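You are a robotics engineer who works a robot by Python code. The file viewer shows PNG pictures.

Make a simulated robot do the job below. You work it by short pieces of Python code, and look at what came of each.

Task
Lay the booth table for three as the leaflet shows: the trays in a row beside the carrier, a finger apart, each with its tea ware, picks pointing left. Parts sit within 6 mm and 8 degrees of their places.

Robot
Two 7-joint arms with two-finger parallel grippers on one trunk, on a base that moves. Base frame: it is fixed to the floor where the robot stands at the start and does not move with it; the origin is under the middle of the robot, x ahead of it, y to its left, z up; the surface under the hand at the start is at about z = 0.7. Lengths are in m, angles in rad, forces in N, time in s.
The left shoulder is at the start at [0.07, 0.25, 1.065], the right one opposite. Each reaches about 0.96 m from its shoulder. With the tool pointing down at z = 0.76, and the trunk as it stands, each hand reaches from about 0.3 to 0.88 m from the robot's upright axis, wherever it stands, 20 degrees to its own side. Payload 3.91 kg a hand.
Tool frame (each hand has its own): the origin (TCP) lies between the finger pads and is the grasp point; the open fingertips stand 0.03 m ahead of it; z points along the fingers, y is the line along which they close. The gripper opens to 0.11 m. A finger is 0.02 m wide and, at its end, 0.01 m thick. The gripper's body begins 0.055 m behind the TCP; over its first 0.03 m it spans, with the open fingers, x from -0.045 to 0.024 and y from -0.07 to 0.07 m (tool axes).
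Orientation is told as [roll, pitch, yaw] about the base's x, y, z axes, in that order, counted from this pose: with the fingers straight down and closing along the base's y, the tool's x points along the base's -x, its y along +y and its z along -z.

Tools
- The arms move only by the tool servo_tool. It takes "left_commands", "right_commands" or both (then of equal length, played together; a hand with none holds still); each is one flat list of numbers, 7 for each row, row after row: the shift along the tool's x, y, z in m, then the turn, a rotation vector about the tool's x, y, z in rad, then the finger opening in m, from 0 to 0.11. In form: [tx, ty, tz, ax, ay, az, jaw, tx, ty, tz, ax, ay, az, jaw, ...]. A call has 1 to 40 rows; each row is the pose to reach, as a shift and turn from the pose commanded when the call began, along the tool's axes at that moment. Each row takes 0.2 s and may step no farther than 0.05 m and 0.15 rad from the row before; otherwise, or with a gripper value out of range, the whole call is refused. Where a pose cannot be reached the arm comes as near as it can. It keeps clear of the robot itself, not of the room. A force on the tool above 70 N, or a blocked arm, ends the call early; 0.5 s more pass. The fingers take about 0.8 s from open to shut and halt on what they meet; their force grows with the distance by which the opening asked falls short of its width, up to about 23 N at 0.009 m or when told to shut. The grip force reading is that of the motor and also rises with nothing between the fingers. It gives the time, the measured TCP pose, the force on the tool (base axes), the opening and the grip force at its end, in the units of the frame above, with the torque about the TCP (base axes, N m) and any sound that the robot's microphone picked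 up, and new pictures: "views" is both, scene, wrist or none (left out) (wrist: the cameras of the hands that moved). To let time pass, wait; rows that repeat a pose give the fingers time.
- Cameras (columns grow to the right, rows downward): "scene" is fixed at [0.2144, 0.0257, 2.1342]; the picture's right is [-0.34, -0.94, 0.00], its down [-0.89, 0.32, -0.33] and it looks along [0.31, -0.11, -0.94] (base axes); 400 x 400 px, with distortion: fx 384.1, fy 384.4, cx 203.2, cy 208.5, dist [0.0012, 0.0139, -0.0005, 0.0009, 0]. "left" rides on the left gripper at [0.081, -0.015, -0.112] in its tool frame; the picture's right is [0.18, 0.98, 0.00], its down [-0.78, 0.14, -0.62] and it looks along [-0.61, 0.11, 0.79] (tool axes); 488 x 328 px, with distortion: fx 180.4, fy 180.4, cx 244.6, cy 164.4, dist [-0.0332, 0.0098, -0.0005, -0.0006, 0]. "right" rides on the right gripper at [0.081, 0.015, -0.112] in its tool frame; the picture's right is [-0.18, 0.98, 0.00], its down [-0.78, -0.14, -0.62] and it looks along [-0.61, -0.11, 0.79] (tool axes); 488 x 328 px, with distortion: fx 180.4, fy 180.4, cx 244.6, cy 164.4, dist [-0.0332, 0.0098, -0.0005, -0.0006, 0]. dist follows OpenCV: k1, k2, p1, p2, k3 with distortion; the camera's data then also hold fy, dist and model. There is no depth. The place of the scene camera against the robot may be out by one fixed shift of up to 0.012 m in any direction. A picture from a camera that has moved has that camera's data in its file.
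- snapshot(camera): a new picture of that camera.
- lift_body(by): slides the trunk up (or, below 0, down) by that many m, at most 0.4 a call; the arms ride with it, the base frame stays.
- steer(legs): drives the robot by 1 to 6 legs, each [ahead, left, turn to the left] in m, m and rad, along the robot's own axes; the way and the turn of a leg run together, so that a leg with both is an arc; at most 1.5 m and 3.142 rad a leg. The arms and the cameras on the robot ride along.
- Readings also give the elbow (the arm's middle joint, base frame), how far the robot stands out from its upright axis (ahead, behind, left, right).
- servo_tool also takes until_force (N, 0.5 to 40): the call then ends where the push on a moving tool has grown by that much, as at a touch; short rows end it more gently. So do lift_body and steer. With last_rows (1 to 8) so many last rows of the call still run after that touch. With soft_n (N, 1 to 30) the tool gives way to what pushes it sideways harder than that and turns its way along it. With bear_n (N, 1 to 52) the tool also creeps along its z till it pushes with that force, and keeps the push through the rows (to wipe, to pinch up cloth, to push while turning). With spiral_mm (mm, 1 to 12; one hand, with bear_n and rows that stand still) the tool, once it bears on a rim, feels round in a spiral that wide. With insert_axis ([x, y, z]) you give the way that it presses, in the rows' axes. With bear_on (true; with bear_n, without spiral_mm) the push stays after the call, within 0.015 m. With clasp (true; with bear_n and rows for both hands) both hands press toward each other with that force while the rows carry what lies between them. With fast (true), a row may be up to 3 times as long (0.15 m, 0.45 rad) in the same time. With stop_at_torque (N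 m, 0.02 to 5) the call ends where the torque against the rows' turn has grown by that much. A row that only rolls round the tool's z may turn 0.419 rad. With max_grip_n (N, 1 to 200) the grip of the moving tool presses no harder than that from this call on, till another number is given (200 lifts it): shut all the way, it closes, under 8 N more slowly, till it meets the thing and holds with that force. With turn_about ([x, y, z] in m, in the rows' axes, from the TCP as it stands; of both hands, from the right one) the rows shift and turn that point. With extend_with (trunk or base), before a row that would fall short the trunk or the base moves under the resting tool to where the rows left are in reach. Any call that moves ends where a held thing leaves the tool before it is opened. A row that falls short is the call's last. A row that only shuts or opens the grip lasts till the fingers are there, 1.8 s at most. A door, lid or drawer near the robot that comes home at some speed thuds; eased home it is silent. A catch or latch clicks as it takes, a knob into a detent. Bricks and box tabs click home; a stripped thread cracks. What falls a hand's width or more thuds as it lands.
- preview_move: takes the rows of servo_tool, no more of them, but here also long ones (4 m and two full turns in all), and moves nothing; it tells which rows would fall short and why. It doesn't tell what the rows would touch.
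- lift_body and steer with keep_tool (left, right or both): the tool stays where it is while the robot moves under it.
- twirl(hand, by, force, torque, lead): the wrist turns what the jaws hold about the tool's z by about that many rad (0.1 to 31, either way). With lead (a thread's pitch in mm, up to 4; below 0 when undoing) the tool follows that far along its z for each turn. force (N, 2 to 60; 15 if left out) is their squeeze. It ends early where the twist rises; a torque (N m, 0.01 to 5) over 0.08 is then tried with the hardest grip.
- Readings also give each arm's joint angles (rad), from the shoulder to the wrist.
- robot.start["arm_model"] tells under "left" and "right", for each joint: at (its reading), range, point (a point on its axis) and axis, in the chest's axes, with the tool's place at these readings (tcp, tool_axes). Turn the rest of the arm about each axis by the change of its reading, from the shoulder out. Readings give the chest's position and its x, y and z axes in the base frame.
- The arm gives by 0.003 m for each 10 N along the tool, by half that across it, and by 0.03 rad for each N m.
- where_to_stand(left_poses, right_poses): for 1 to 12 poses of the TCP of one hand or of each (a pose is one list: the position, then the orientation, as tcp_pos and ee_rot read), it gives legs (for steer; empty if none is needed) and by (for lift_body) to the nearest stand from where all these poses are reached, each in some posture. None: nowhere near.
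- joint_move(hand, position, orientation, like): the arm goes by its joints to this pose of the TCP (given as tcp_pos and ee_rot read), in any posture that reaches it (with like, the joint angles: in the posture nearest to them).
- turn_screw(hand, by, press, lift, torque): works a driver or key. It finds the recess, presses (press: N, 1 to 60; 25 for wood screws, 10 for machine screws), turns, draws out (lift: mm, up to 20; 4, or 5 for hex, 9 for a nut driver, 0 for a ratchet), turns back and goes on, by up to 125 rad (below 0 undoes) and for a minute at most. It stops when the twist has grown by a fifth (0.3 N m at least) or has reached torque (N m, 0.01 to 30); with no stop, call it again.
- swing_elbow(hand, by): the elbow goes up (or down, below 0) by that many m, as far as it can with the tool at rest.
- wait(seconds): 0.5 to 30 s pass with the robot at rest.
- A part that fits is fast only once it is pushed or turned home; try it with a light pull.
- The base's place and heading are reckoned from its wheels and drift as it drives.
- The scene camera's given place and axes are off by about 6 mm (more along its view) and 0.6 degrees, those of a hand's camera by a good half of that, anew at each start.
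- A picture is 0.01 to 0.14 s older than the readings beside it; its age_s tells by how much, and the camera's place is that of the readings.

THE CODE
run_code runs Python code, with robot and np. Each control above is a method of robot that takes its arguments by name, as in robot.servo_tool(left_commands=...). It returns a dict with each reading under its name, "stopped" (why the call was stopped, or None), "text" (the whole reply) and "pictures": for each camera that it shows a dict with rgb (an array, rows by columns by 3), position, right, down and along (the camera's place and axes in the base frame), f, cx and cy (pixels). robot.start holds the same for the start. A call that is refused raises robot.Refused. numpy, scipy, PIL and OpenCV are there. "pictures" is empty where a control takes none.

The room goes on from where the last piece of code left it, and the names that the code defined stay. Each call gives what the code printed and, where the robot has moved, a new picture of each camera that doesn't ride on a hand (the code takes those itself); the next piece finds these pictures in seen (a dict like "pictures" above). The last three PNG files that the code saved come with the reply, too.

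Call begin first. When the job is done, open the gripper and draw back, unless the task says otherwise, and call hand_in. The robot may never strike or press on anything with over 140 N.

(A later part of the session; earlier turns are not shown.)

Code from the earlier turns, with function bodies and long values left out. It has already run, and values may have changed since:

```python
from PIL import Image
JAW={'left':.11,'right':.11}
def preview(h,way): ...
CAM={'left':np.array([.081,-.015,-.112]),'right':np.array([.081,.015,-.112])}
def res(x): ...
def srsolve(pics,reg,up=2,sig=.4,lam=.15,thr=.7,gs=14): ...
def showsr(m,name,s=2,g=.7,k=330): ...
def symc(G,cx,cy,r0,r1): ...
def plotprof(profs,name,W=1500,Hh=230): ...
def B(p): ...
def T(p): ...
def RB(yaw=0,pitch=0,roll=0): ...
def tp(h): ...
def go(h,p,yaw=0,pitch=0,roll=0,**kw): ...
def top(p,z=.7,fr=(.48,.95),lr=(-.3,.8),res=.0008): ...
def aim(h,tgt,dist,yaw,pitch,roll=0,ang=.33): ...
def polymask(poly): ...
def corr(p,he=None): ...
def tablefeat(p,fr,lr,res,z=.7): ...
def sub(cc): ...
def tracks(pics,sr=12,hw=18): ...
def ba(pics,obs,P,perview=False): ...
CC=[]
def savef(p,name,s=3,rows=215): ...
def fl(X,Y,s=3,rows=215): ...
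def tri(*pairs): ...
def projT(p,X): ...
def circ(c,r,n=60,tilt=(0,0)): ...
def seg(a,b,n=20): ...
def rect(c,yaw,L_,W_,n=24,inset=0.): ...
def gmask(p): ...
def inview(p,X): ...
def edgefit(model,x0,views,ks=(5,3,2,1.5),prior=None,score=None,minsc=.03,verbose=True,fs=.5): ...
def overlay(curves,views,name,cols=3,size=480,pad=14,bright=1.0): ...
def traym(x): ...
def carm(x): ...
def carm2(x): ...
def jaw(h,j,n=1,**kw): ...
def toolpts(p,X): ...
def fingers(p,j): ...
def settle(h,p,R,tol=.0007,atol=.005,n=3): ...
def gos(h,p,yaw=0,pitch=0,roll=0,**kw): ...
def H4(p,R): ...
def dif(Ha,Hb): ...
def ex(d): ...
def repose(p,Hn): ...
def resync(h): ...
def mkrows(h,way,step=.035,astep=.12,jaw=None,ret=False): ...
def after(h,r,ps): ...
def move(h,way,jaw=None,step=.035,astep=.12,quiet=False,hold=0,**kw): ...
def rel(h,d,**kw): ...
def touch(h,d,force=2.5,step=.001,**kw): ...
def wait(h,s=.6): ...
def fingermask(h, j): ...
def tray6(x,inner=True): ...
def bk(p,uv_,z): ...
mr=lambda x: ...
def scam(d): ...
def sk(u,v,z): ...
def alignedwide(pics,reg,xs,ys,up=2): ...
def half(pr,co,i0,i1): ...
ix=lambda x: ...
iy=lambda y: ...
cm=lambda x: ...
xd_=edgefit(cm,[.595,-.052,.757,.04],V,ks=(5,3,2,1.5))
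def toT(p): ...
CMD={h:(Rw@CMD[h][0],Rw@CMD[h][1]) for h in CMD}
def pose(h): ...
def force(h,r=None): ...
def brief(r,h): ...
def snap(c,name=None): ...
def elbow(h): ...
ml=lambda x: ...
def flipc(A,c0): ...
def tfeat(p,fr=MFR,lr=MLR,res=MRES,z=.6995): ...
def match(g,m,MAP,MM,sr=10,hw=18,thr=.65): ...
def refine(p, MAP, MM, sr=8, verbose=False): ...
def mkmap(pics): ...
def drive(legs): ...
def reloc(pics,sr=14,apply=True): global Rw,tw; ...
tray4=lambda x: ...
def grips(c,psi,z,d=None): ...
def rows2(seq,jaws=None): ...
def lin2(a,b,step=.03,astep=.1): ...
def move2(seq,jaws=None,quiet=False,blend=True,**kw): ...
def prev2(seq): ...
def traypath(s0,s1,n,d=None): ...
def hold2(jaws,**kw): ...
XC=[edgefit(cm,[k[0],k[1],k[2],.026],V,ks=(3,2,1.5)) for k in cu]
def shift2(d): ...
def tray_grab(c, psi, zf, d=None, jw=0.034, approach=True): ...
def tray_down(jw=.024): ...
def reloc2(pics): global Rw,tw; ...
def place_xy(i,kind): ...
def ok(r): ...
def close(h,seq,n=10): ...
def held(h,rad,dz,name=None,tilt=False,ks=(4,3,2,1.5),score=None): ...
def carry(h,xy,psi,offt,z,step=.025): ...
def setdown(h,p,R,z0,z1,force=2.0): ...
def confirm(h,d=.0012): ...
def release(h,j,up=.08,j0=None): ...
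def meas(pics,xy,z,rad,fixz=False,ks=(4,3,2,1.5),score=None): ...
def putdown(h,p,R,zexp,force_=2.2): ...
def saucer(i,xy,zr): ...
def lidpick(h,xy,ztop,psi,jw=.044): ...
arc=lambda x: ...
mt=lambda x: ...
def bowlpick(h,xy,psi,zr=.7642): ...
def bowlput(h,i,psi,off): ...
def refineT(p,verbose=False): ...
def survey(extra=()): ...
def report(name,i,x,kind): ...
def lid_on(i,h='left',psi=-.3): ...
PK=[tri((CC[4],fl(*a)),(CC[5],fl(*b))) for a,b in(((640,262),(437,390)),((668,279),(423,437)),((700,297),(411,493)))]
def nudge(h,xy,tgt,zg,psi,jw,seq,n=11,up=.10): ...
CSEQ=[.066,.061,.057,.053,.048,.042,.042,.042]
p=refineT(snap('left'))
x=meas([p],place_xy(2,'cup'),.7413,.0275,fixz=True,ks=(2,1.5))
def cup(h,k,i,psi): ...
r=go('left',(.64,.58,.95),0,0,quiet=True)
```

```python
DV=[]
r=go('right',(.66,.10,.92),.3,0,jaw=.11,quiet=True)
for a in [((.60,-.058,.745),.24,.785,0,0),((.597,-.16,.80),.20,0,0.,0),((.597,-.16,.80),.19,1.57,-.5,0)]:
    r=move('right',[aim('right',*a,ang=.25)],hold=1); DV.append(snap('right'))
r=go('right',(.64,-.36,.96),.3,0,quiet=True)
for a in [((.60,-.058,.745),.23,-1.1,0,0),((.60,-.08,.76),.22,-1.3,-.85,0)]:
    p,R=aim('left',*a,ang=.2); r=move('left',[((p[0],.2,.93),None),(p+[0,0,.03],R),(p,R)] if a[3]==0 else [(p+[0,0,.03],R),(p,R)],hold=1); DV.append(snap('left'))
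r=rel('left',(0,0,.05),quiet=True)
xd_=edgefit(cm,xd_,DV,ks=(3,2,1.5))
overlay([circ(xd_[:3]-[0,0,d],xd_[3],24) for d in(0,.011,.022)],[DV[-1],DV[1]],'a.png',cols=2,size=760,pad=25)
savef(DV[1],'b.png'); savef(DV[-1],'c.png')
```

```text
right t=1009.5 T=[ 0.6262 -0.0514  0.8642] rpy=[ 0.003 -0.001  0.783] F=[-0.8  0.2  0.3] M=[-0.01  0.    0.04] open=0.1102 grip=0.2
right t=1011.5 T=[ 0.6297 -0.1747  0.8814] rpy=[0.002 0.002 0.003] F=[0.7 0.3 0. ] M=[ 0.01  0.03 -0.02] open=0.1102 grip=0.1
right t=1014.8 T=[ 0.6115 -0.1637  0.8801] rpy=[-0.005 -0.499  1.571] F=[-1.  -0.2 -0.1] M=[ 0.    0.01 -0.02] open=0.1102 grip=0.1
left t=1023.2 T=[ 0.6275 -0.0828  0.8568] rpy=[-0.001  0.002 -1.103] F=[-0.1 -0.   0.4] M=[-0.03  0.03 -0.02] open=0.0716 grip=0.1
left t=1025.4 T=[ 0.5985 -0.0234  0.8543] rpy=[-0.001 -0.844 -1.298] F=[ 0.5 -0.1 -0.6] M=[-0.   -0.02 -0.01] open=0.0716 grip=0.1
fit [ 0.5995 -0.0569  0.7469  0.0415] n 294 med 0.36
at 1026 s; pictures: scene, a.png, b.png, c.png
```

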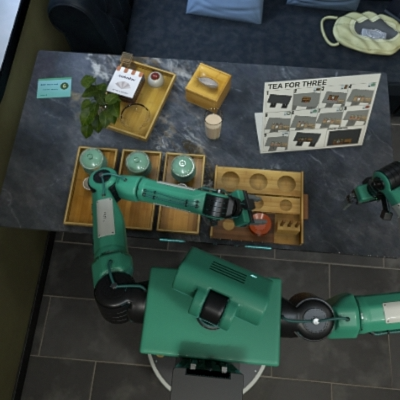

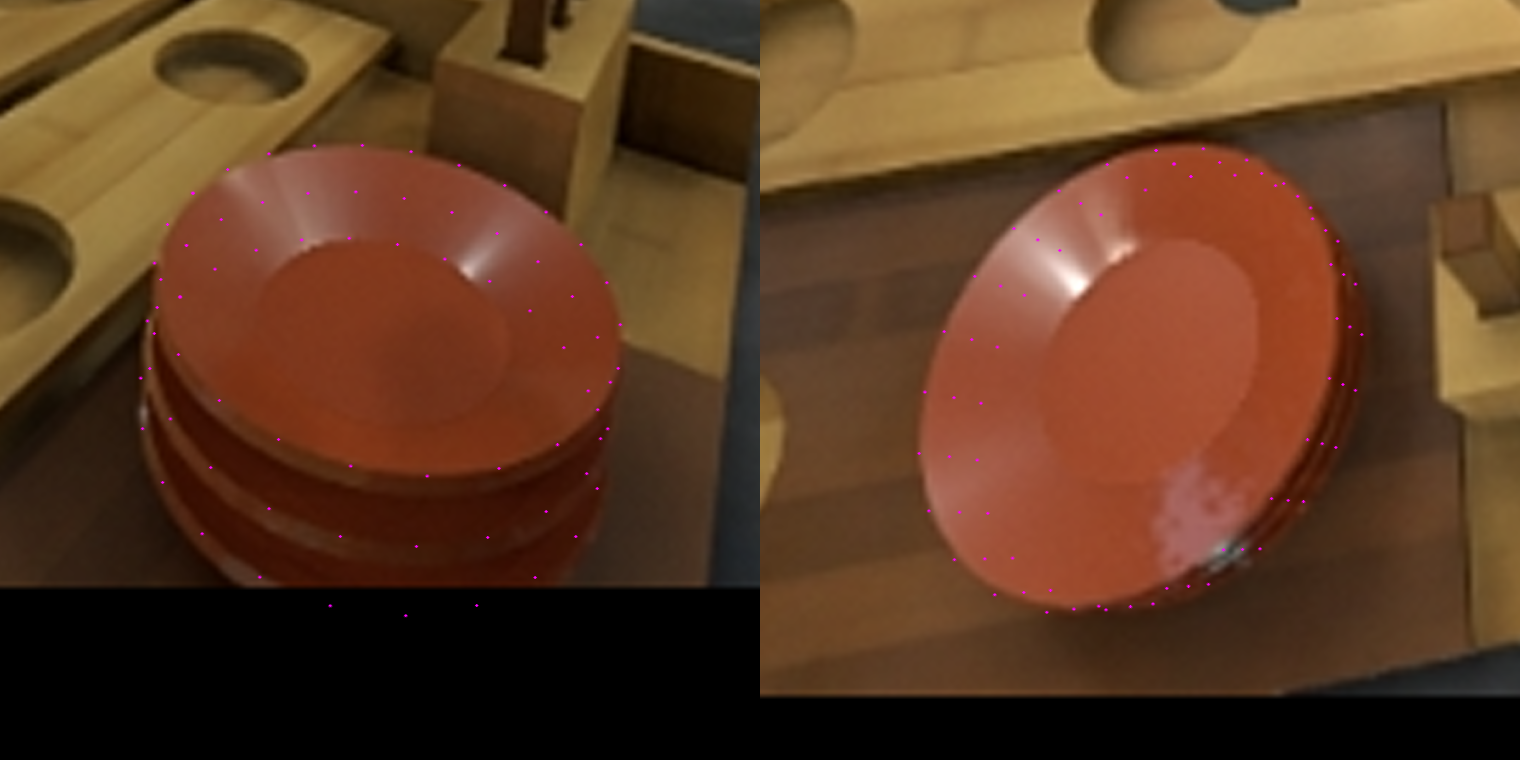

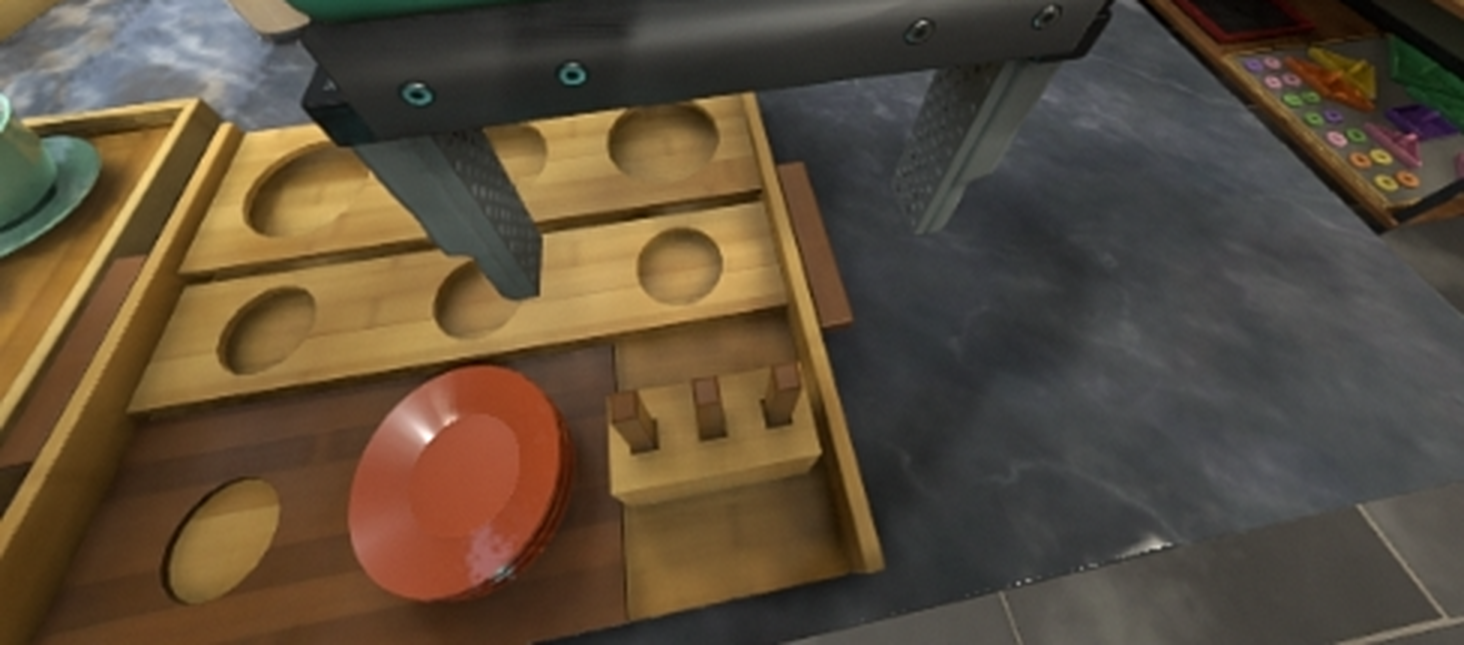

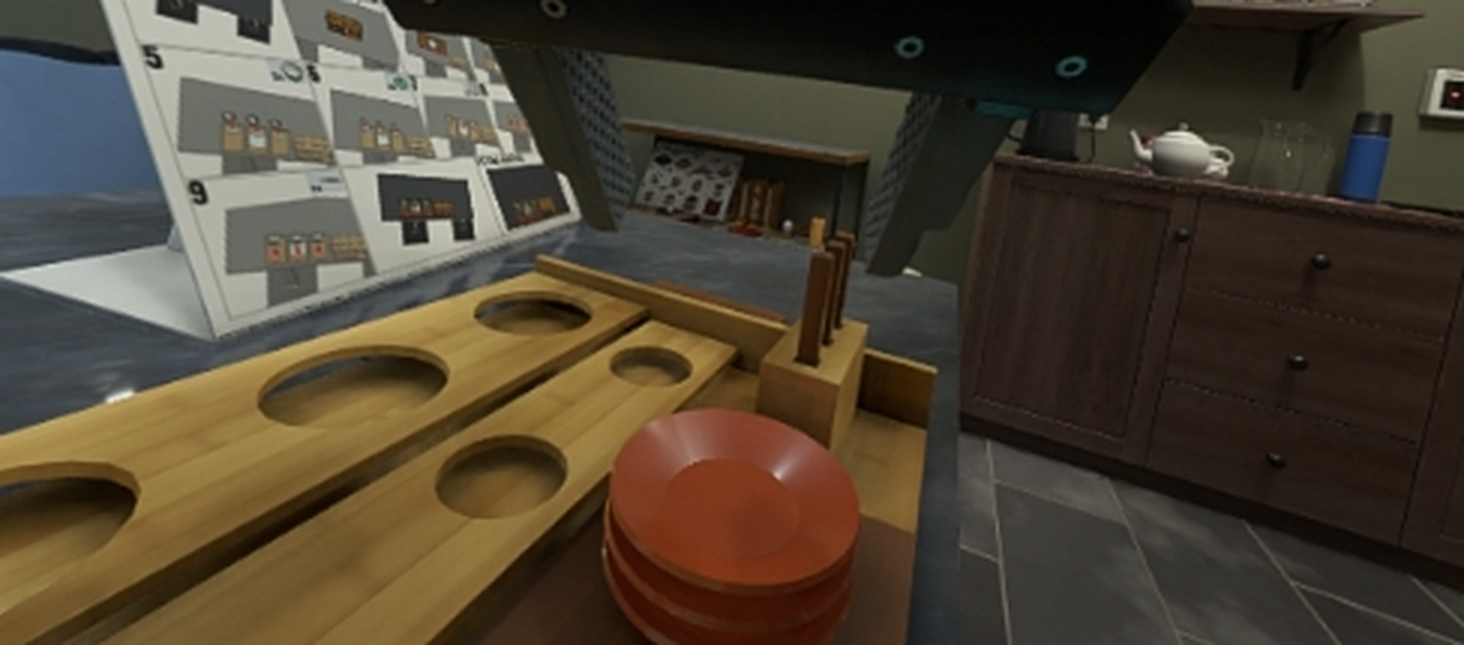

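```python
DSEQ=[.090,.086,.082,.078,.074,.068,.068,.068]
def dish(h,zr,i,psi,psi2,jw=.095):
    xy=xd_[:2]
    r=go(h,(xy[0],xy[1],.88),psi,jaw=jw,quiet=True); ok(r)
    r=go(h,(xy[0],xy[1],zr+.048),psi,step=.02,quiet=True,hold=1); ok(r)
    pq=snap(h); x=meas([pq],xy,zr,.0415,ks=(3,2,1.5)); assert np.linalg.norm(x[:2]-xy)<.004 and abs(x[2]-zr)<.003; xy=(np.array(xy)+2*x[:2])/3
    r=go(h,(xy[0],xy[1],zr+.0225),psi,step=.0015,until_force=3); ok(r)
    r=close(h,DSEQ,10); assert .077<r[h+'_opening']<.085
    p0,R=pose(h); o=np.array([(np.r_[xy,p0[2]]-p0)@R[:,0],0,p0[2]-zr]); print(o)
    r=rel(h,(0,0,.012),step=.002,quiet=True); r=move(h,[(np.r_[CMD[h][0][:2],.83],None)],step=.012,quiet=True)
    off=held(h,.0415,o[2],'a.png',tilt=True,ks=(3,2,1.5))
    if abs(off[0]-o[0])<.003: o[0]=(o[0]+off[0])/2
    r=rel(h,(0,.10,0),step=.025,quiet=True)
    p,R=carry(h,place_xy(i,'dish'),psi2,o,.83,step=.025)
    putdown(h,p,R,.725+o[2],2.2); release(h,.097,.10)
    p=refineT(snap(h)); x=meas([p],place_xy(i,'dish'),.725,.0415,fixz=True,ks=(3,2,1.5)); report('dish',i,x,'dish')
    overlay([circ(x[:3],x[3],30)],[p],'b%d.png'%i,cols=1,size=500,pad=40)
dish('left',.747,2,-1.1,-.3)
```

```text
fit [ 0.5999 -0.0581  0.7467  0.0415] n 60 med 0.26
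left t=1034.6 T=[ 0.5995 -0.0579  0.7692] rpy=[ 0.    -0.002 -1.101] F=[ 0.5 -0.8 -0.7] M=[0.01 0.02 0.04] open=0.0944 grip=0.0
left t=1036.4 T=[ 0.5993 -0.0569  0.7681] rpy=[-0.002  0.004 -1.1  ] F=[ 0.4 -0.2  0. ] M=[-0.02 -0.04  0.02] open=0.0833 grip=7.8
[-0.001   0.      0.0211]
held offset (T axes) [-0.0013  0.0011 -0.0223] tool [ 0.0015 -0.0006  0.0223] tilt [-0.0129  0.0035]
left t=1051.6 T=[0.6123 0.609  0.7459] rpy=[-0.001 -0.003 -0.302] F=[ 0.3 -1.   0. ] M=[-0.    0.01  0.03] open=0.0833 grip=8.8 STOP:stopped in row 11 (left hand): the force on the tool changed by as much as was asked; the comma
confirm Fz 2.3999999999999995 z 0.7457999999999999
fit [0.6106 0.6102 0.725  0.0415] n 62 med 0.25
dish 2 [0.6106 0.6102 0.725  0.0415] vs tray mm [-0.9  0.2] vs plan mm [-2.4 -1. ]
at 1056 s; pictures: scene, a.png, b2.png
```

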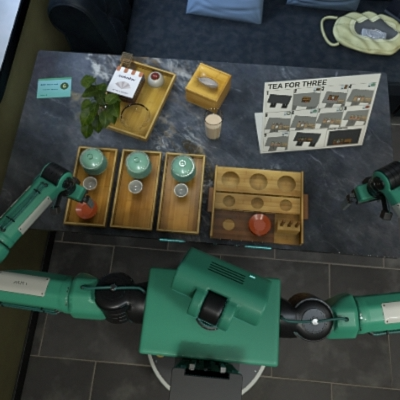

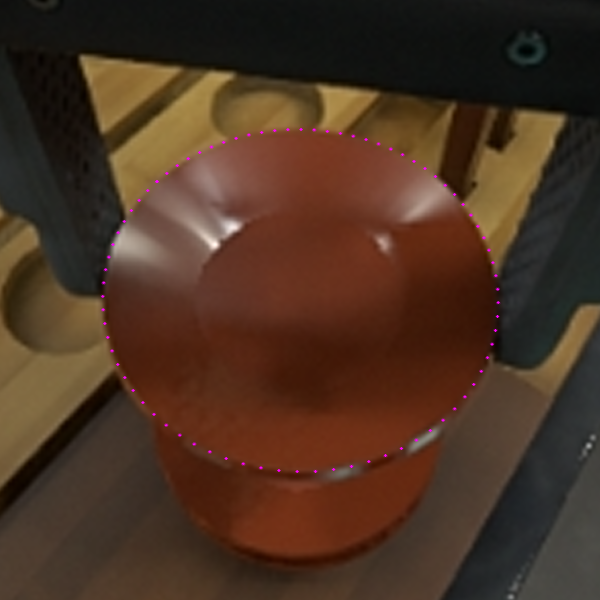

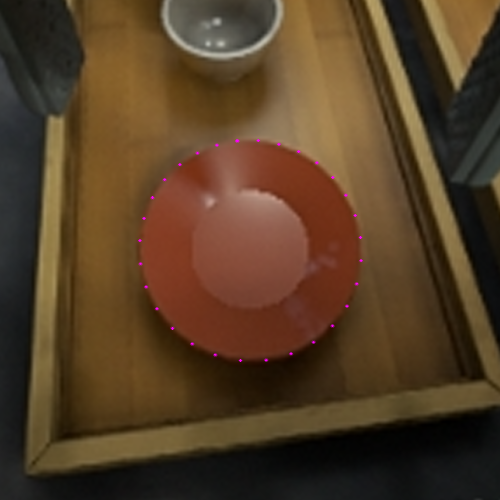

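```python
dish('left',.736,1,-1.1,-.3)
r=go('left',(.64,.58,.95),0,0,quiet=True); ok(r)
r=go('right',(.62,-.2,.93),.6,0,quiet=True); ok(r)
dish('right',.725,0,.785,.3)
```

```text
fit [ 0.5985 -0.0571  0.7358  0.0415] n 62 med 0.23
left t=1067.0 T=[ 0.5987 -0.0572  0.7601] rpy=[-0.001  0.    -1.099] F=[ 0.3  0.6 -0.1] M=[ 0.   -0.01  0.01] open=0.0949 grip=0.0
left t=1069.4 T=[ 0.5986 -0.0569  0.7596] rpy=[ 0.001 -0.002 -1.099] F=[ 0.2 -0.4 -0.4] M=[-0.02 -0.02  0.01] open=0.0829 grip=9.2
[-0.0003  0.      0.0236]
held offset (T axes) [-0.0005 -0.     -0.0237] tool [ 0.0002 -0.0004  0.0237] tilt [ 0.026  -0.0338]
left t=1083.7 T=[0.6115 0.4296 0.7487] rpy=[-0.003 -0.003 -0.299] F=[ 0.6 -0.1 -1.3] M=[-0.01  0.04  0.  ] open=0.0829 grip=9.0 STOP:stopped in row 15 (left hand): the force on the tool changed by as much as was asked; the comma
confirm Fz 1.5999999999999999 z 0.7485999999999999
fit [0.612  0.4311 0.725  0.0415] n 62 med 0.22
dish 1 [0.612  0.4311 0.725  0.0415] vs tray mm [-0.7  1.1] vs plan mm [-1.  -0.2]
fit [ 0.5996 -0.0567  0.725   0.0415] n 62 med 0.13
right t=1099.1 T=[ 0.5979 -0.0559  0.7472] rpy=[0.001 0.005 0.783] F=[-0.1  0.7  0.9] M=[ 0.   -0.03  0.01] open=0.0948 grip=0.1
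right t=1101.7 T=[ 0.5972 -0.0572  0.7462] rpy=[-0.005 -0.002  0.784] F=[ 0.1 -0.5 -0.2] M=[-0.01 -0.02  0.  ] open=0.0804 grip=8.9
[-0.0019  0.      0.0212]
held offset (T axes) [ 0.0002  0.0013 -0.0217] tool [-0.0011  0.0009  0.0217] tilt [0.015  0.0067]
right t=1114.0 T=[0.6098 0.2498 0.7457] rpy=[ 0.002 -0.003  0.302] F=[-0.   0.5 -0.1] M=[-0.   -0.01 -0.01] open=0.0804 grip=9.1 STOP:stopped in row 13 (right hand): the force on the tool changed by as much as was asked; the comm
confirm Fz 2.5999999999999996 z 0.7456999999999999
fit [0.61   0.2512 0.725  0.0415] n 62 med 0.29
dish 0 [0.61   0.2512 0.725  0.0415] vs tray mm [-2.8  0.5] vs plan mm [-3.  -0.2]
at 1120 s; pictures: scene, b1.png, a.png, b0.png
```

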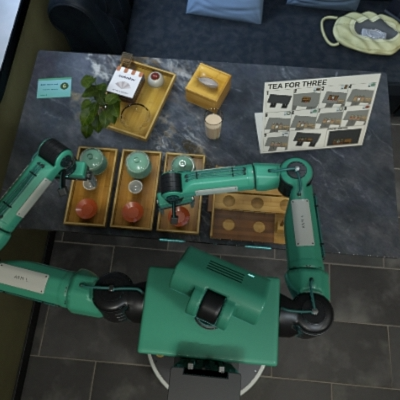

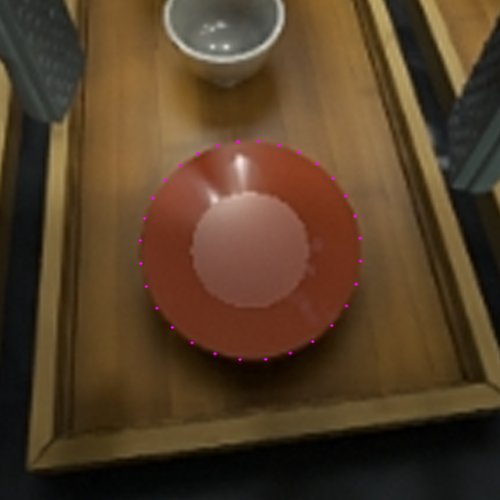

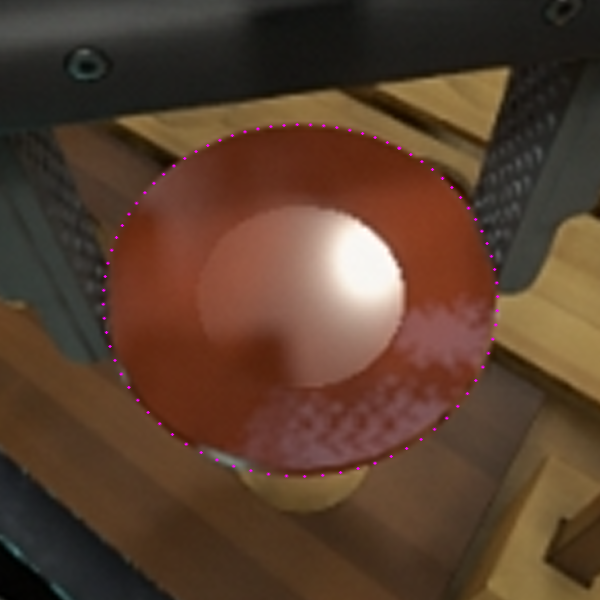

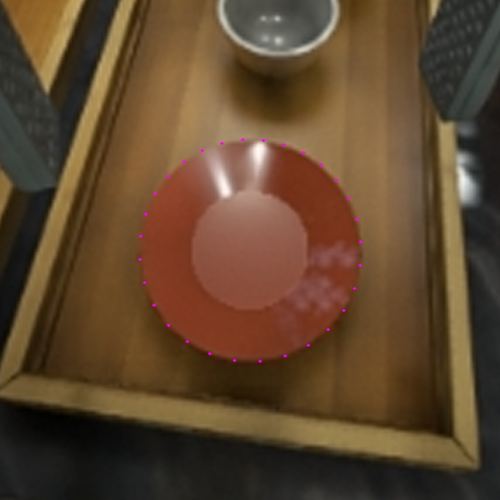

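```python
JAW['right']=.11
PV=[]
for a in [((.597,-.162,.80),.19,0,0.0,0),((.597,-.162,.80),.19,1.57,0.0,0),((.597,-.162,.79),.20,.6,-.6,0)]:
    p,R=aim('right',*a,ang=.25); r=move('right',[(np.r_[p[:2],.92],R),(p,R)],hold=1); PV.append(snap('right'))
r=move('right',[(CMD['right'][0]+[0,0,.06],None),((.62,-.45,.98),RB(.3))],quiet=True)
def pickm(x):
    c=np.array(x[:3]); w,t=x[3],x[4]; cs=rect(c,0,w,t,4)
    return cs
def pickbox(c,w,t,L=.048):
    cs=rect(c,0,w,t,3)
    for i in(1,-1):
        for j in(1,-1): k=np.array(c)+[i*w/2,j*t/2,0]; cs.append(seg(k,k-[0,0,L],8))
    return cs
overlay(sum([pickbox(k,.010,.008) for k in PK],[]),PV+[DV[2],DV[4],CC[5]],'a.png',size=540,pad=6,bright=1.5)
```

```text
right t=1123.4 T=[ 0.6302 -0.1789  0.8704] rpy=[-0.001  0.002  0.006] F=[-1.1  0.3 -0.5] M=[ 0.03  0.   -0.01] open=0.1099 grip=0.1
right t=1127.2 T=[ 0.6094 -0.1277  0.872 ] rpy=[-0.002  0.002  1.57 ] F=[-0.7 -0.6 -0.1] M=[0.02 0.04 0.03] open=0.1099 grip=0.1
right t=1129.6 T=[ 0.5933 -0.1819  0.9161] rpy=[-0.031 -0.541  0.711] F=[ 0.2 -0.   0.1] M=[ 0.04  0.02 -0.02] open=0.1099 grip=0.1 | right hand out of reach, approached as far as the arm can: row 10 (row 10: joint 4 at its end (1 is at the shoulder); short by 0.008 m and 0.122 rad)
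at 1132 s; pictures: scene, a.png
```

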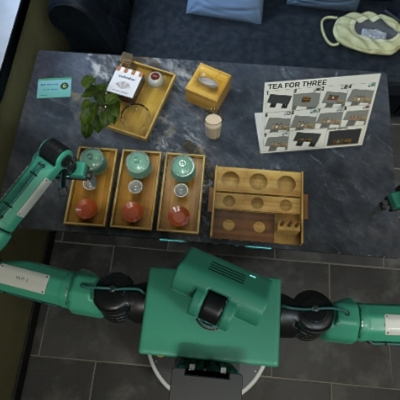

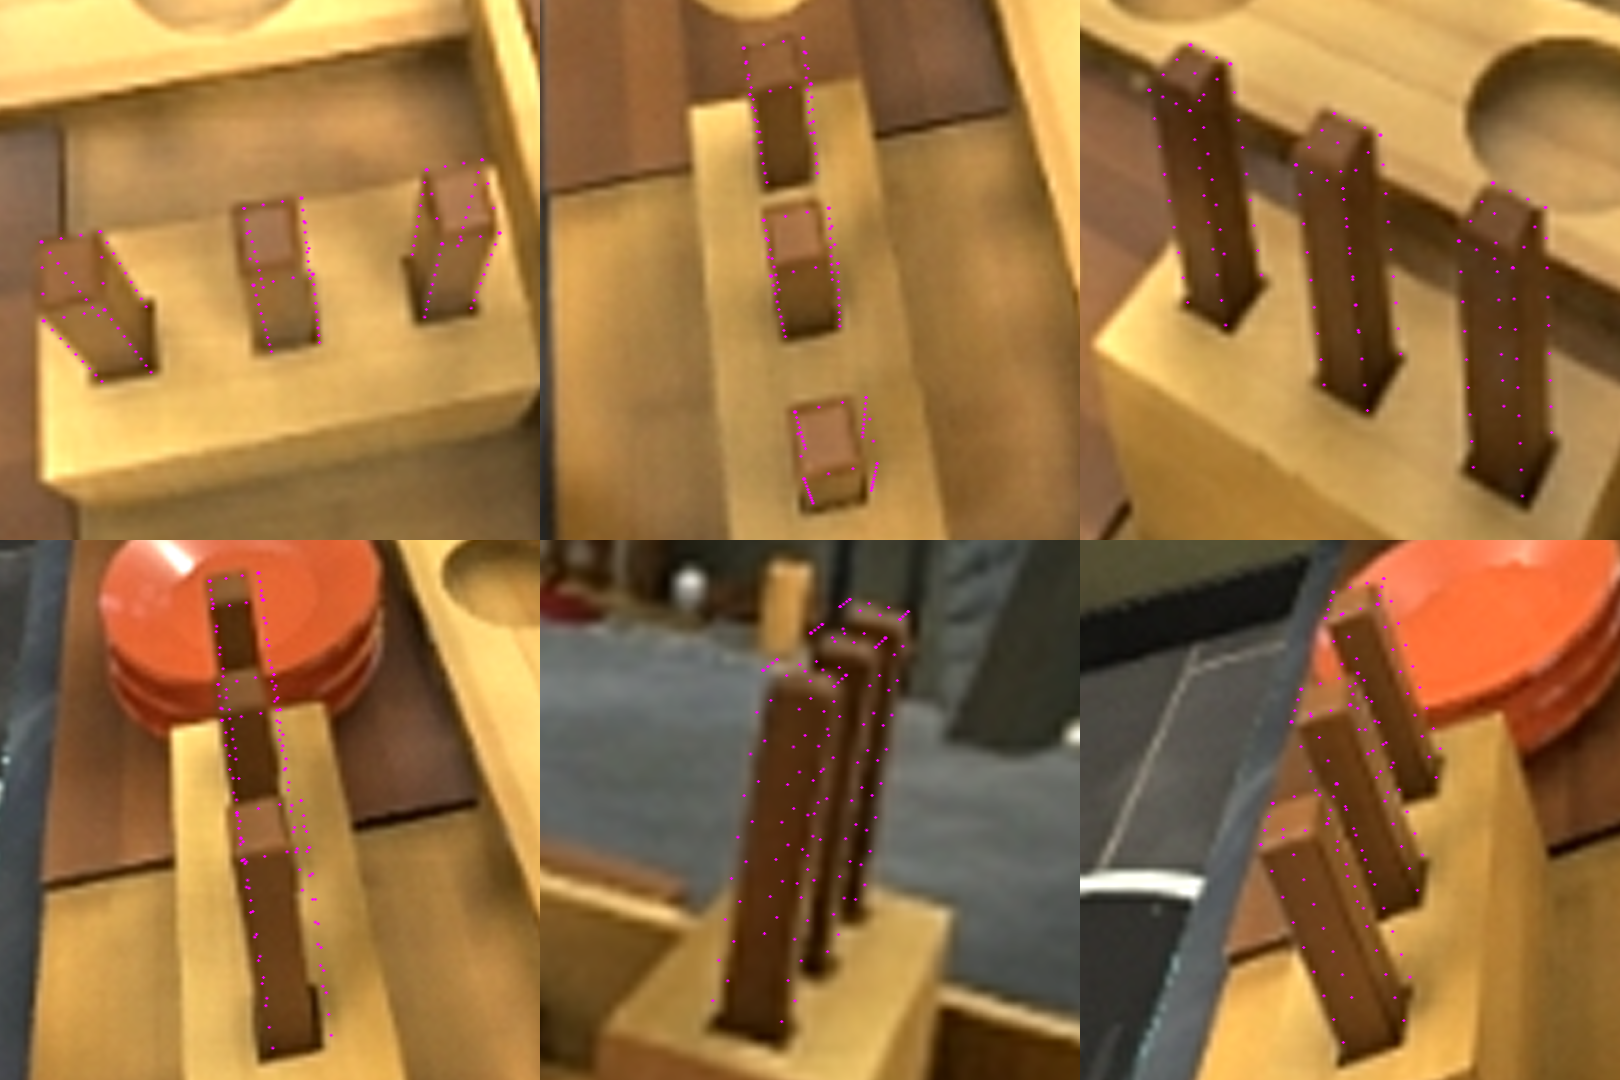

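```python
PK=[np.array([.5963,l,.810]) for l in(-.1350,-.1620,-.1890)]
AL=np.radians(30)
RP=RB(-np.pi/2,-(np.pi/2-AL)); RL=RB(-np.pi/2,AL)
print(RP.round(3),RL.round(3))
corner=np.array([-.01,0,.03])
def pickpose(k):
    apex=PK[k]+[0,-.004-.0012,-.008]; return apex-RP@corner
def laypose(i,dz=0):
    xy=place_xy(i,'pick'); return np.r_[xy[0],xy[1]-.052+.008,.706+dz]-RL@corner
for k,i in((0,2),(1,1),(2,0)):
    pp=pickpose(k); pl2_=laypose(i); print(pp,pl2_)
    print(preview('left',[((.62,.15,.93),RB(-1.2,-.6)),(pp-RP[:,2]*.05,RP),(pp,RP),(pp+[0,0,.08],RP),((.64,.15,.90),RB(-np.pi/2,-.3)),(pl2_+[0,0,.12],RL),(pl2_,RL)]))
```

```text
[[-0.     1.     0.   ]
 [ 0.5    0.    -0.866]
 [-0.866  0.    -0.5  ]] [[-0.     1.    -0.   ]
 [ 0.866  0.     0.5  ]
 [ 0.5    0.    -0.866]]
[ 0.5963 -0.1092  0.8083] [0.6692 0.5602 0.737 ]
every row is in reach
[ 0.5963 -0.1362  0.8083] [0.67  0.38  0.737]
every row is in reach
[ 0.5963 -0.1632  0.8083] [0.6701 0.2008 0.737 ]
every row is in reach
at 1132 s; pictures: scene
```

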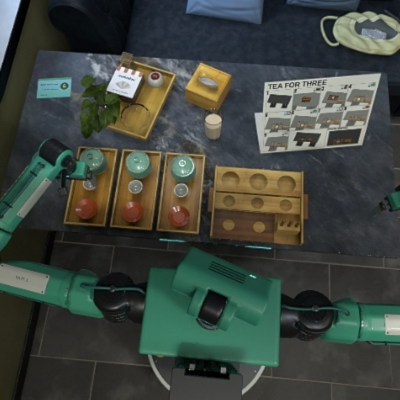

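```python
def pick_approach(k):
    pp=pickpose(k)
    r=move('left',[((.62,.20,.93),RB(-1.3,-.5))],jaw=.03,quiet=True); ok(r)
    r=move('left',[(pp-RP[:,2]*.05+[0,0,.03],RP),(pp-RP[:,2]*.028,RP)],step=.02,hold=1); ok(r)
    print(elbow('left'),r['left_joint angles'])
    p=snap('left'); overlay(pickbox(PK[k],.0085,.008)+fingers(p,.03),[p],'a.png',cols=1,size=700,bright=1.8,pad=20); return p
p=pick_approach(0)
```

```text
left t=1139.1 T=[ 0.5947 -0.0863  0.8224] rpy=[-0.009 -1.041 -1.563] F=[-0.8  0.2  0.9] M=[-0.01 -0.   -0.02] open=0.0294 grip=0.2
[0.5672 0.4474 0.8671] [0.916, 0.291, -1.407, 1.934, 1.0, -0.695, -0.037]
at 1139 s; pictures: scene, a.png
```

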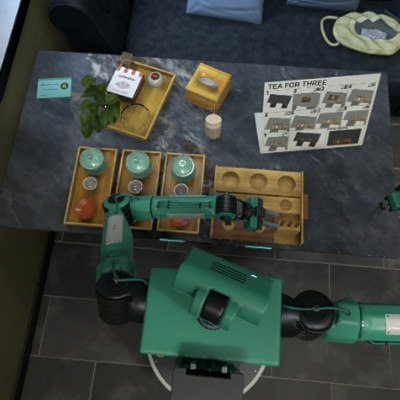

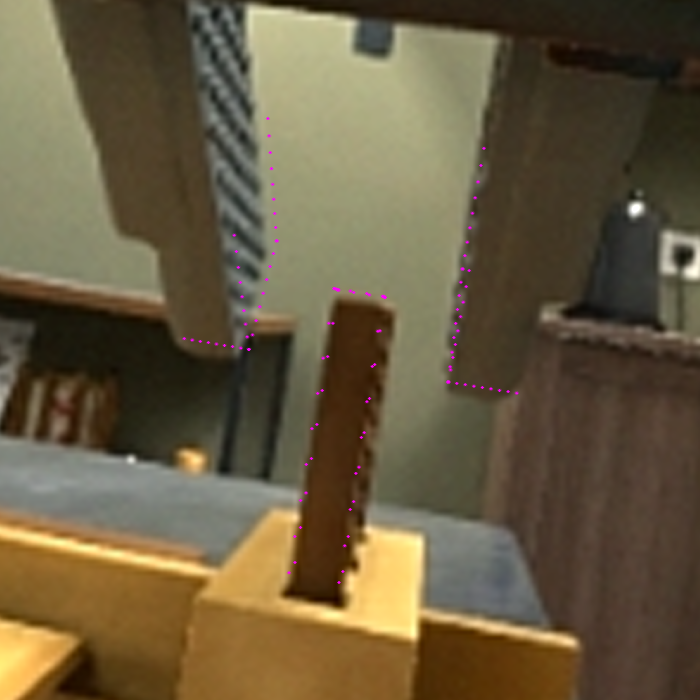

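```python
def pick_take(k):
    pp=pickpose(k)-[0,0,.0007]
    r=move('left',[(pp,RP)],step=.0015,until_force=3); ok(r)
    r=close('left',[.024,.018,.013,.009,.004,0,0,0],13); assert .004<r['left_opening']<.011
    g=pose('left')
    r=rel('left',(0,0,.064),step=.002,until_force=5); ok(r)
    r=rel('left',(0,0,.03),step=.01,quiet=True); ok(r)
    return g
g=pick_take(0)
p=snap('left'); savef(p,'a.png')
```

```text
left t=1143.2 T=[ 0.595  -0.1101  0.8075] rpy=[-0.009 -1.051 -1.564] F=[-1.4  0.5 -0.4] M=[-0.01 -0.    0.  ] open=0.0294 grip=0.1
left t=1146.0 T=[ 0.5948 -0.1096  0.8076] rpy=[-0.007 -1.043 -1.566] F=[-0.3  0.3  0.1] M=[ 0.02  0.05 -0.01] open=0.0083 grip=15.9
left t=1152.8 T=[ 0.5963 -0.1092  0.8719] rpy=[-0.007 -1.043 -1.566] F=[-0.3  0.4 -0.5] M=[0.   0.01 0.05] open=0.0082 grip=16.0
at 1154 s; pictures: scene, a.png
```

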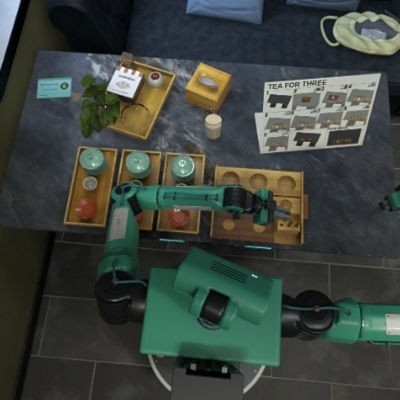

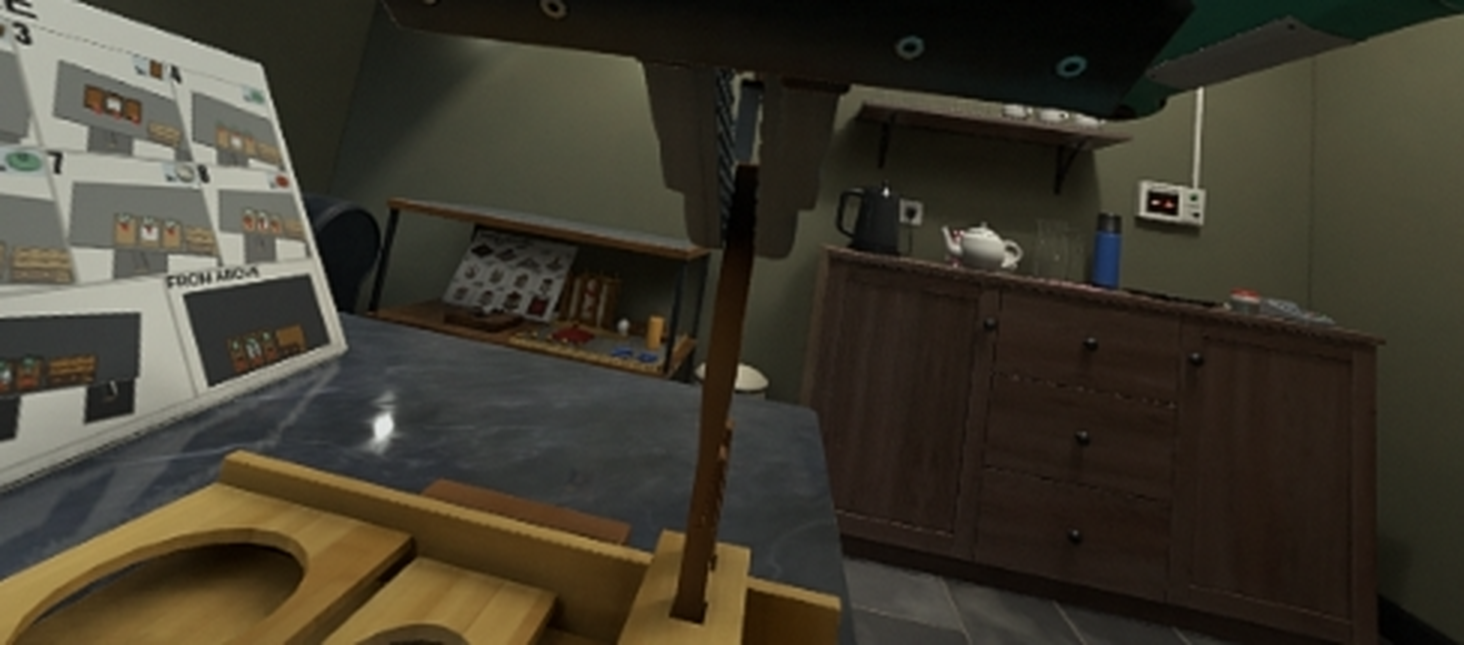

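```python
r=rel('left',(0,.06,.02),step=.02,quiet=True); ok(r)
pH=np.array([.74,-.05,.86])
r=move('left',[(pH+[0,0,.04],RL),(pH,RL)],step=.025,astep=.1); ok(r); print(r['left_joint angles'],elbow('left'))
p=snap('left'); savef(p,'a.png')
pp,RR=aim('right',(.74,.03,.835),.26,.55,-1.0,0,ang=.2); print(pp,pp+RR@CAM['right'],preview('right',[(pp+[0,-.1,.03],RR),(pp,RR)]))
```

```text
left t=1159.7 T=[ 0.7416 -0.0506  0.8589] rpy=[-0.002  0.522 -1.569] F=[0.1 0.5 0.1] M=[0.03 0.   0.02] open=0.0082 grip=15.5
[1.513, -0.314, -1.726, 0.998, 1.468, -1.929, -0.26] [0.6264 0.2099 1.081 ]
[ 0.6589 -0.0373  0.9369] [ 0.5334 -0.0967  0.9292] right hand would fall short: row 5, 6 (row 5: joint 4 at its end (1 is at the shoulder); short by 0.018 m and 0.0 rad; another posture of the arm reaches the last pose; with extend_with the robot looks for a place from which the rows are in reach)
at 1160 s; pictures: scene, a.png
```

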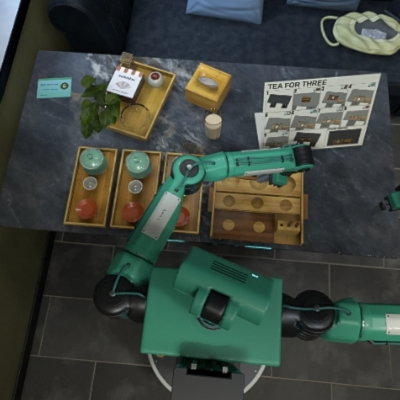

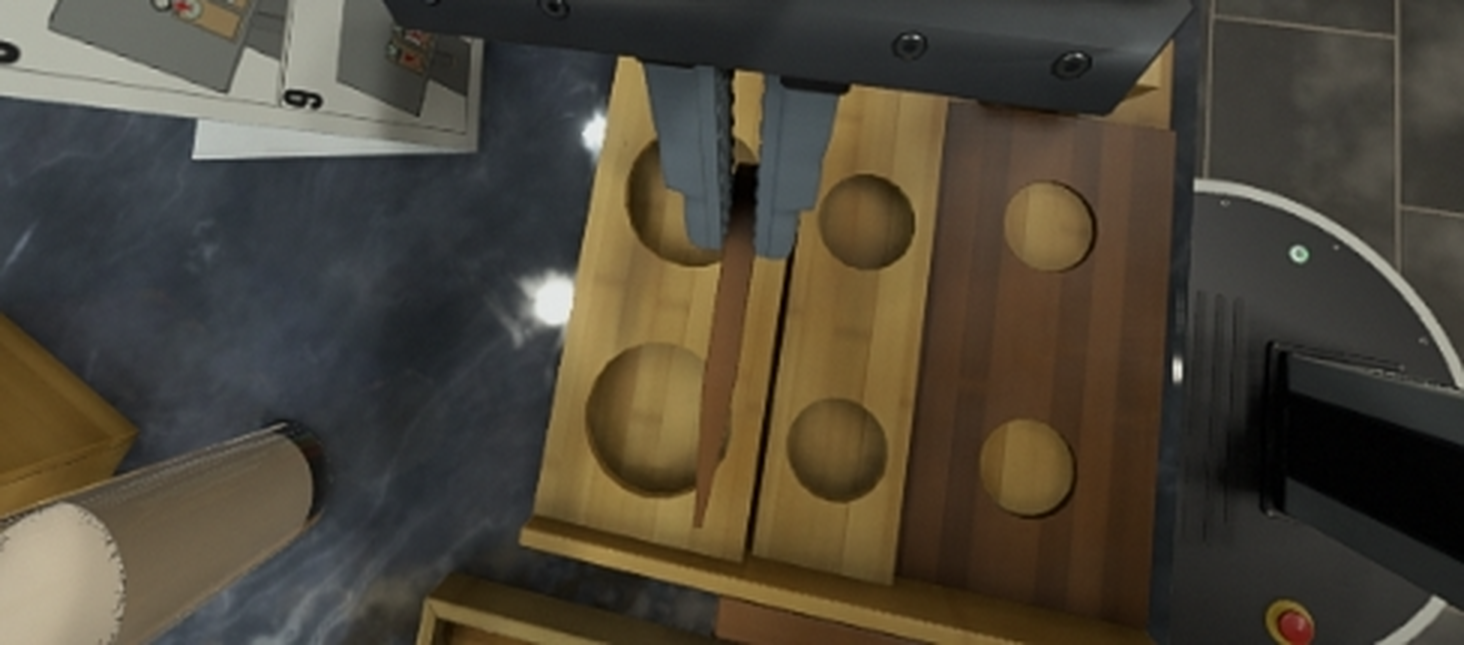

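```python
Rq=RB(-.5,AL); pq_=np.array([.72,.30,.93])
print(preview('left',[((.72,.10,.93),RL),(pq_,Rq)]))
mid=pq_+Rq@np.array([.03,0,.055])
pp,RR=aim('right',mid,.24,1.15,-1.3,0,ang=.25); print(mid,pp,pp+RR@CAM['right'],pp+RR[:,2]*.03)
r=move('left',[((.72,.10,.93),RL),(pq_,Rq)],step=.025,astep=.1); ok(r)
print(preview('right',[((.62,-.2,.99),RB(.9,-.8)),(pp,RR)]))
```

```text
every row is in reach
[0.6731 0.3256 0.8974] [0.6417 0.2188 0.9504] [0.5751 0.1066 0.9024] [0.6535 0.2452 0.9424]
left t=1163.8 T=[0.7222 0.3001 0.9291] rpy=[ 0.001  0.522 -0.502] F=[ 0.5 -0.1 -0.6] M=[-0.02  0.02 -0.02] open=0.0082 grip=15.7
every row is in reach
at 1164 s; pictures: scene
```

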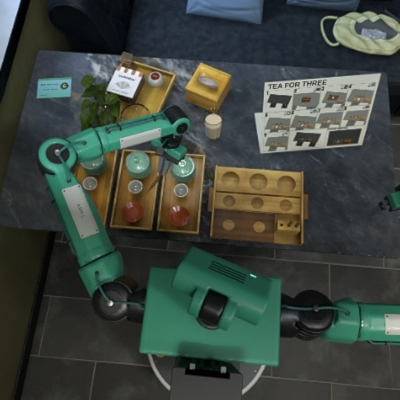

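```python
pp,RR=aim('right',mid,.30,1.15,-1.3,0,ang=.25)
way=[((.62,-.2,.99),RB(.9,-.8)),(pp,RR)]; print(preview('right',way))
r=move('right',way,hold=1,jaw=.09)
q=snap('right'); pL=snap('left')
overlay([toolpts(pL,seg((-.015,0,.01),(.075,0,.07),1))],[q],'a.png',cols=1,size=1000,pad=20,bright=1.6)
```

```text
every row is in reach
right t=1168.6 T=[0.618  0.1633 0.9546] rpy=[ 0.013 -1.301  1.136] F=[ 0.1  0.4 -0.2] M=[0.   0.   0.01] open=0.09 grip=0.0
Traceback (most recent call last):
  File "code97", line 6, in <module>
    overlay([toolpts(pL,seg((-.015,0,.01),(.075,0,.07),1))],[q],'a.png',cols=1,size=1000,pad=20,bright=1.6)
    ~~~~~~~^^^^^^^^^^^^^^^^^^^^^^^^^^^^^^^^^^^^^^^^^^^^^^^^^^^^^^^^^^^^^^^^^^^^^^^^^^^^^^^^^^^^^^^^^^^^^^^^
  File "code26", line 73, in overlay
    Image.fromarray(np.vstack([np.hstack(tiles[i:i+cols]) for i in range(0,len(tiles),cols)])).save(name)
                    ~~~~~~~~~^^^^^^^^^^^^^^^^^^^^^^^^^^^^^^^^^^^^^^^^^^^^^^^^^^^^^^^^^^^^^^^^
ValueError: need at least one array to concatenate
at 1169 s; pictures: scene
```

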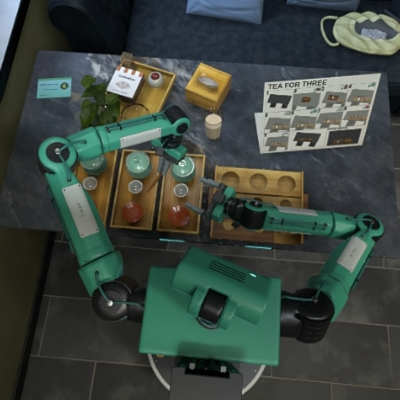

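```python
AX=RL.T@np.array([0,1.,0]); UP=RL.T@np.array([0,0,1.]); SD_=np.array([0,1.,0])
def pickT(a0=-.0085,u0=.0052,L=.104,y0=0,dy=0,du=0,tp_=.03,n=10):
    e=corner+AX*a0+UP*u0+SD_*y0; a=AX+SD_*dy+UP*du; cs=[]
    for s1 in(1,-1):
        for s2 in(1,-1):
            k=e+UP*.004*s1+SD_*.0042*s2; cs.append(seg(k,k+a*(L-tp_),n))
    cs.append(seg(e+a*(L-.001),e+a*L,2)); return cs
overlay([toolpts(pL,c) for c in pickT(n=5)],[q,pL],'a.png',cols=2,size=780,pad=12,bright=1.6)
```

```text
at 1169 s; pictures: a.png
```

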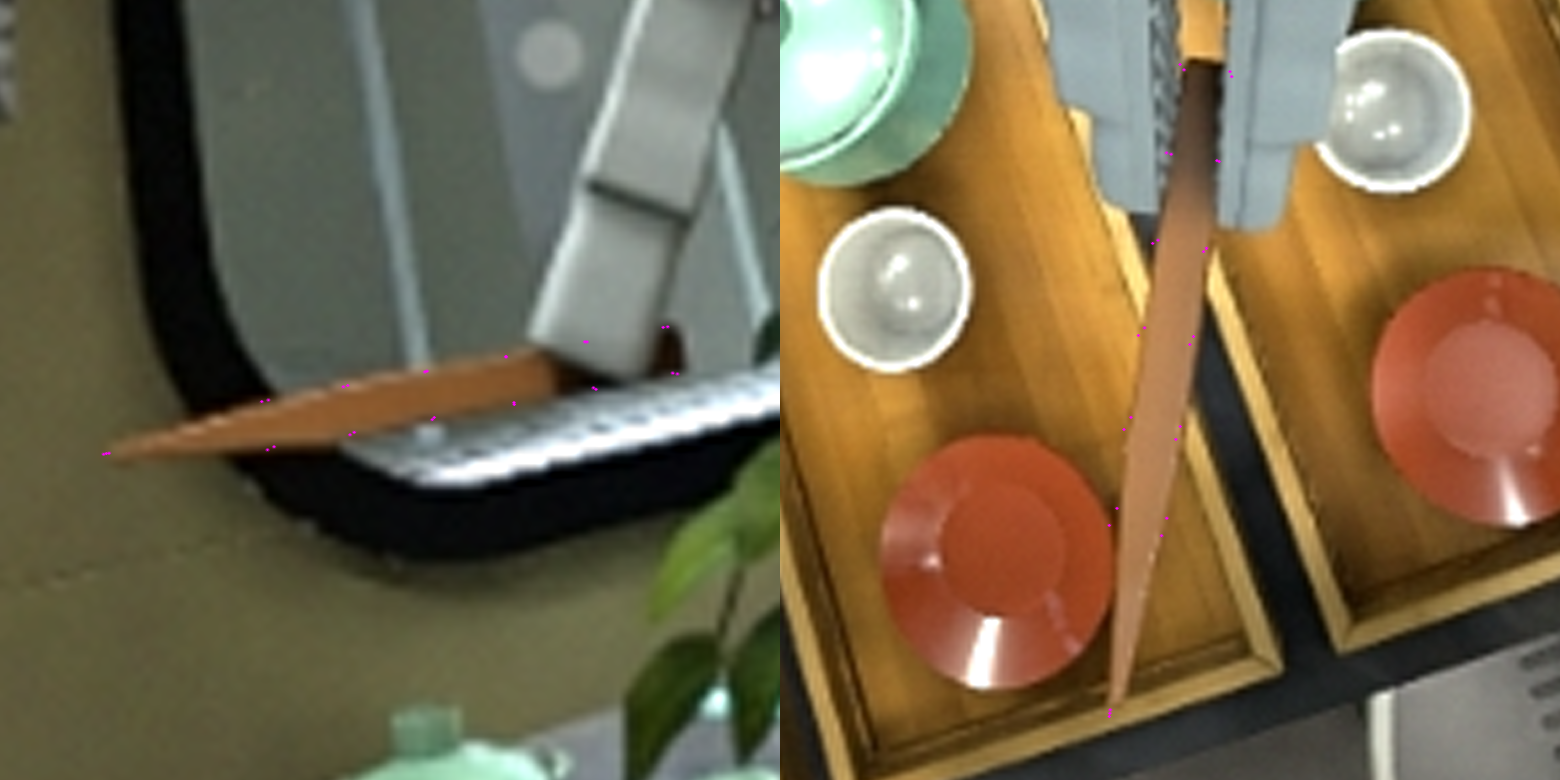

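```python
r=move('right',[((.60,-.10,.99),RB(.9,-.8)),((.62,-.42,1.0),RB(.3))],quiet=True); ok(r)
def laypose(i,dz=0,ac=.0425):
    xy=place_xy(i,'pick'); return np.r_[xy[0],xy[1]-ac,.706+dz]-RL@corner
def lay_hover(i,ac=.0425):
    p_=laypose(i,0,ac)
    r=move('left',[(np.r_[p_[:2],.91],RL)],step=.025,astep=.1,quiet=True); ok(r)
    r=move('left',[(p_+[0,0,.06],RL)],step=.015,quiet=True); ok(r)
    r=move('left',[(p_+[0,0,.02],RL)],step=.003,until_force=3); ok(r); print(elbow('left'),r['left_joint angles'],r['stands out'])
    p=snap('left'); xy=place_xy(i,'pick')
    overlay([toolpts(p,c) for c in pickT(a0=ac-.052,n=5)]+[seg((xy[0],xy[1]-.052,.71),(xy[0],xy[1]+.052,.71),4)],[p],'a.png',cols=1,size=800,pad=25,bright=1.3)
lay_hover(2)
```

```text
right t=1170.5 T=[0.6106 0.0345 0.9718] rpy=[ 0.039 -1.058  0.995] F=[ 0.9  0.1 -0.3] M=[ 0.04  0.01 -0.02] open=0.09 grip=0.1 | right hand out of reach, approached as far as the arm can: row 5 (row 5: joint 4 at its end (1 is at the shoulder); short by 0.034 m and 0.07 rad)
Traceback (most recent call last):
  File "code99", line 2, in <module>
    r=move('right',[((.60,-.10,.99),RB(.9,-.8)),((.62,-.42,1.0),RB(.3))],quiet=True); ok(r)
                                                                                      ~~^^^
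  File "code62", line 7, in ok
    def ok(r): assert not r['stopped'] and 'out of reach' not in r['text'],r['text'][-300:]
                      ^^^^^^^^^^^^^^^^^^^^^^^^^^^^^^^^^^^^^^^^^^^^^^^^^^^^
AssertionError: bout the tool's z of: [3.316, -5.061]
trunk travel left (down, up): [-0.539, 0.401]
robot x, y, heading: [0.2095, 0.0166, -0.438]
stands out: [0.684, 0.29, 0.528, 0.648]
chest position: [0.2147, 0.015, 1.1027]
chest axes: [[0.9054, -0.4246, -0.0037], [0.4246, 0.9054, 0.0003], [0.0032, -0.0019, 1.0]]
at 1171 s; pictures: scene
```

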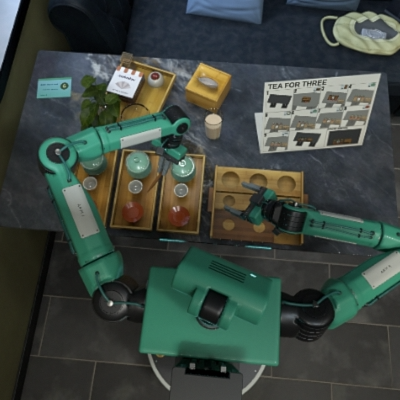

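```python
r=move('right',[((.66,-.02,.97),RB(.8,-.4)),((.66,-.15,.98),RB(.5,-.1)),((.62,-.42,1.0),RB(.3))]); ok(r)
def laypose(i,dz=0,ac=.0425):
    xy=place_xy(i,'pick'); return np.r_[xy[0],xy[1]-ac,.706+dz]-RL@corner
def lay_hover(i,ac=.0425):
    p_=laypose(i,0,ac)
    r=move('left',[(np.r_[p_[:2],.91],RL)],step=.025,astep=.1,quiet=True); ok(r)
    r=move('left',[(p_+[0,0,.06],RL)],step=.015,quiet=True); ok(r)
    r=move('left',[(p_+[0,0,.02],RL)],step=.003,until_force=3); ok(r); print(elbow('left'),r['left_joint angles'],r['stands out'])
    p=snap('left'); xy=place_xy(i,'pick')
    overlay([toolpts(p,c) for c in pickT(a0=ac-.052,n=5)]+[seg((xy[0],xy[1]-.052,.71),(xy[0],xy[1]+.052,.71),4)],[p],'a.png',cols=1,size=800,pad=25,bright=1.3)
lay_hover(2)
```

```text
right t=1174.7 T=[ 0.6189 -0.421   1.0014] rpy=[-0.001  0.004  0.301] F=[0.1 0.  0. ] M=[-0.02 -0.02 -0.02] open=0.09 grip=0.0
left t=1183.4 T=[0.6696 0.5612 0.7553] rpy=[ 0.     0.524 -1.573] F=[ 0.  -0.1  0.7] M=[0.01 0.   0.  ] open=0.0082 grip=15.9
[0.4504 0.7033 1.1065] [1.67, 1.119, -2.197, 1.965, 1.068, -1.485, -0.585] [0.538, 0.29, 0.686, 0.718]
at 1183 s; pictures: scene, a.png
```

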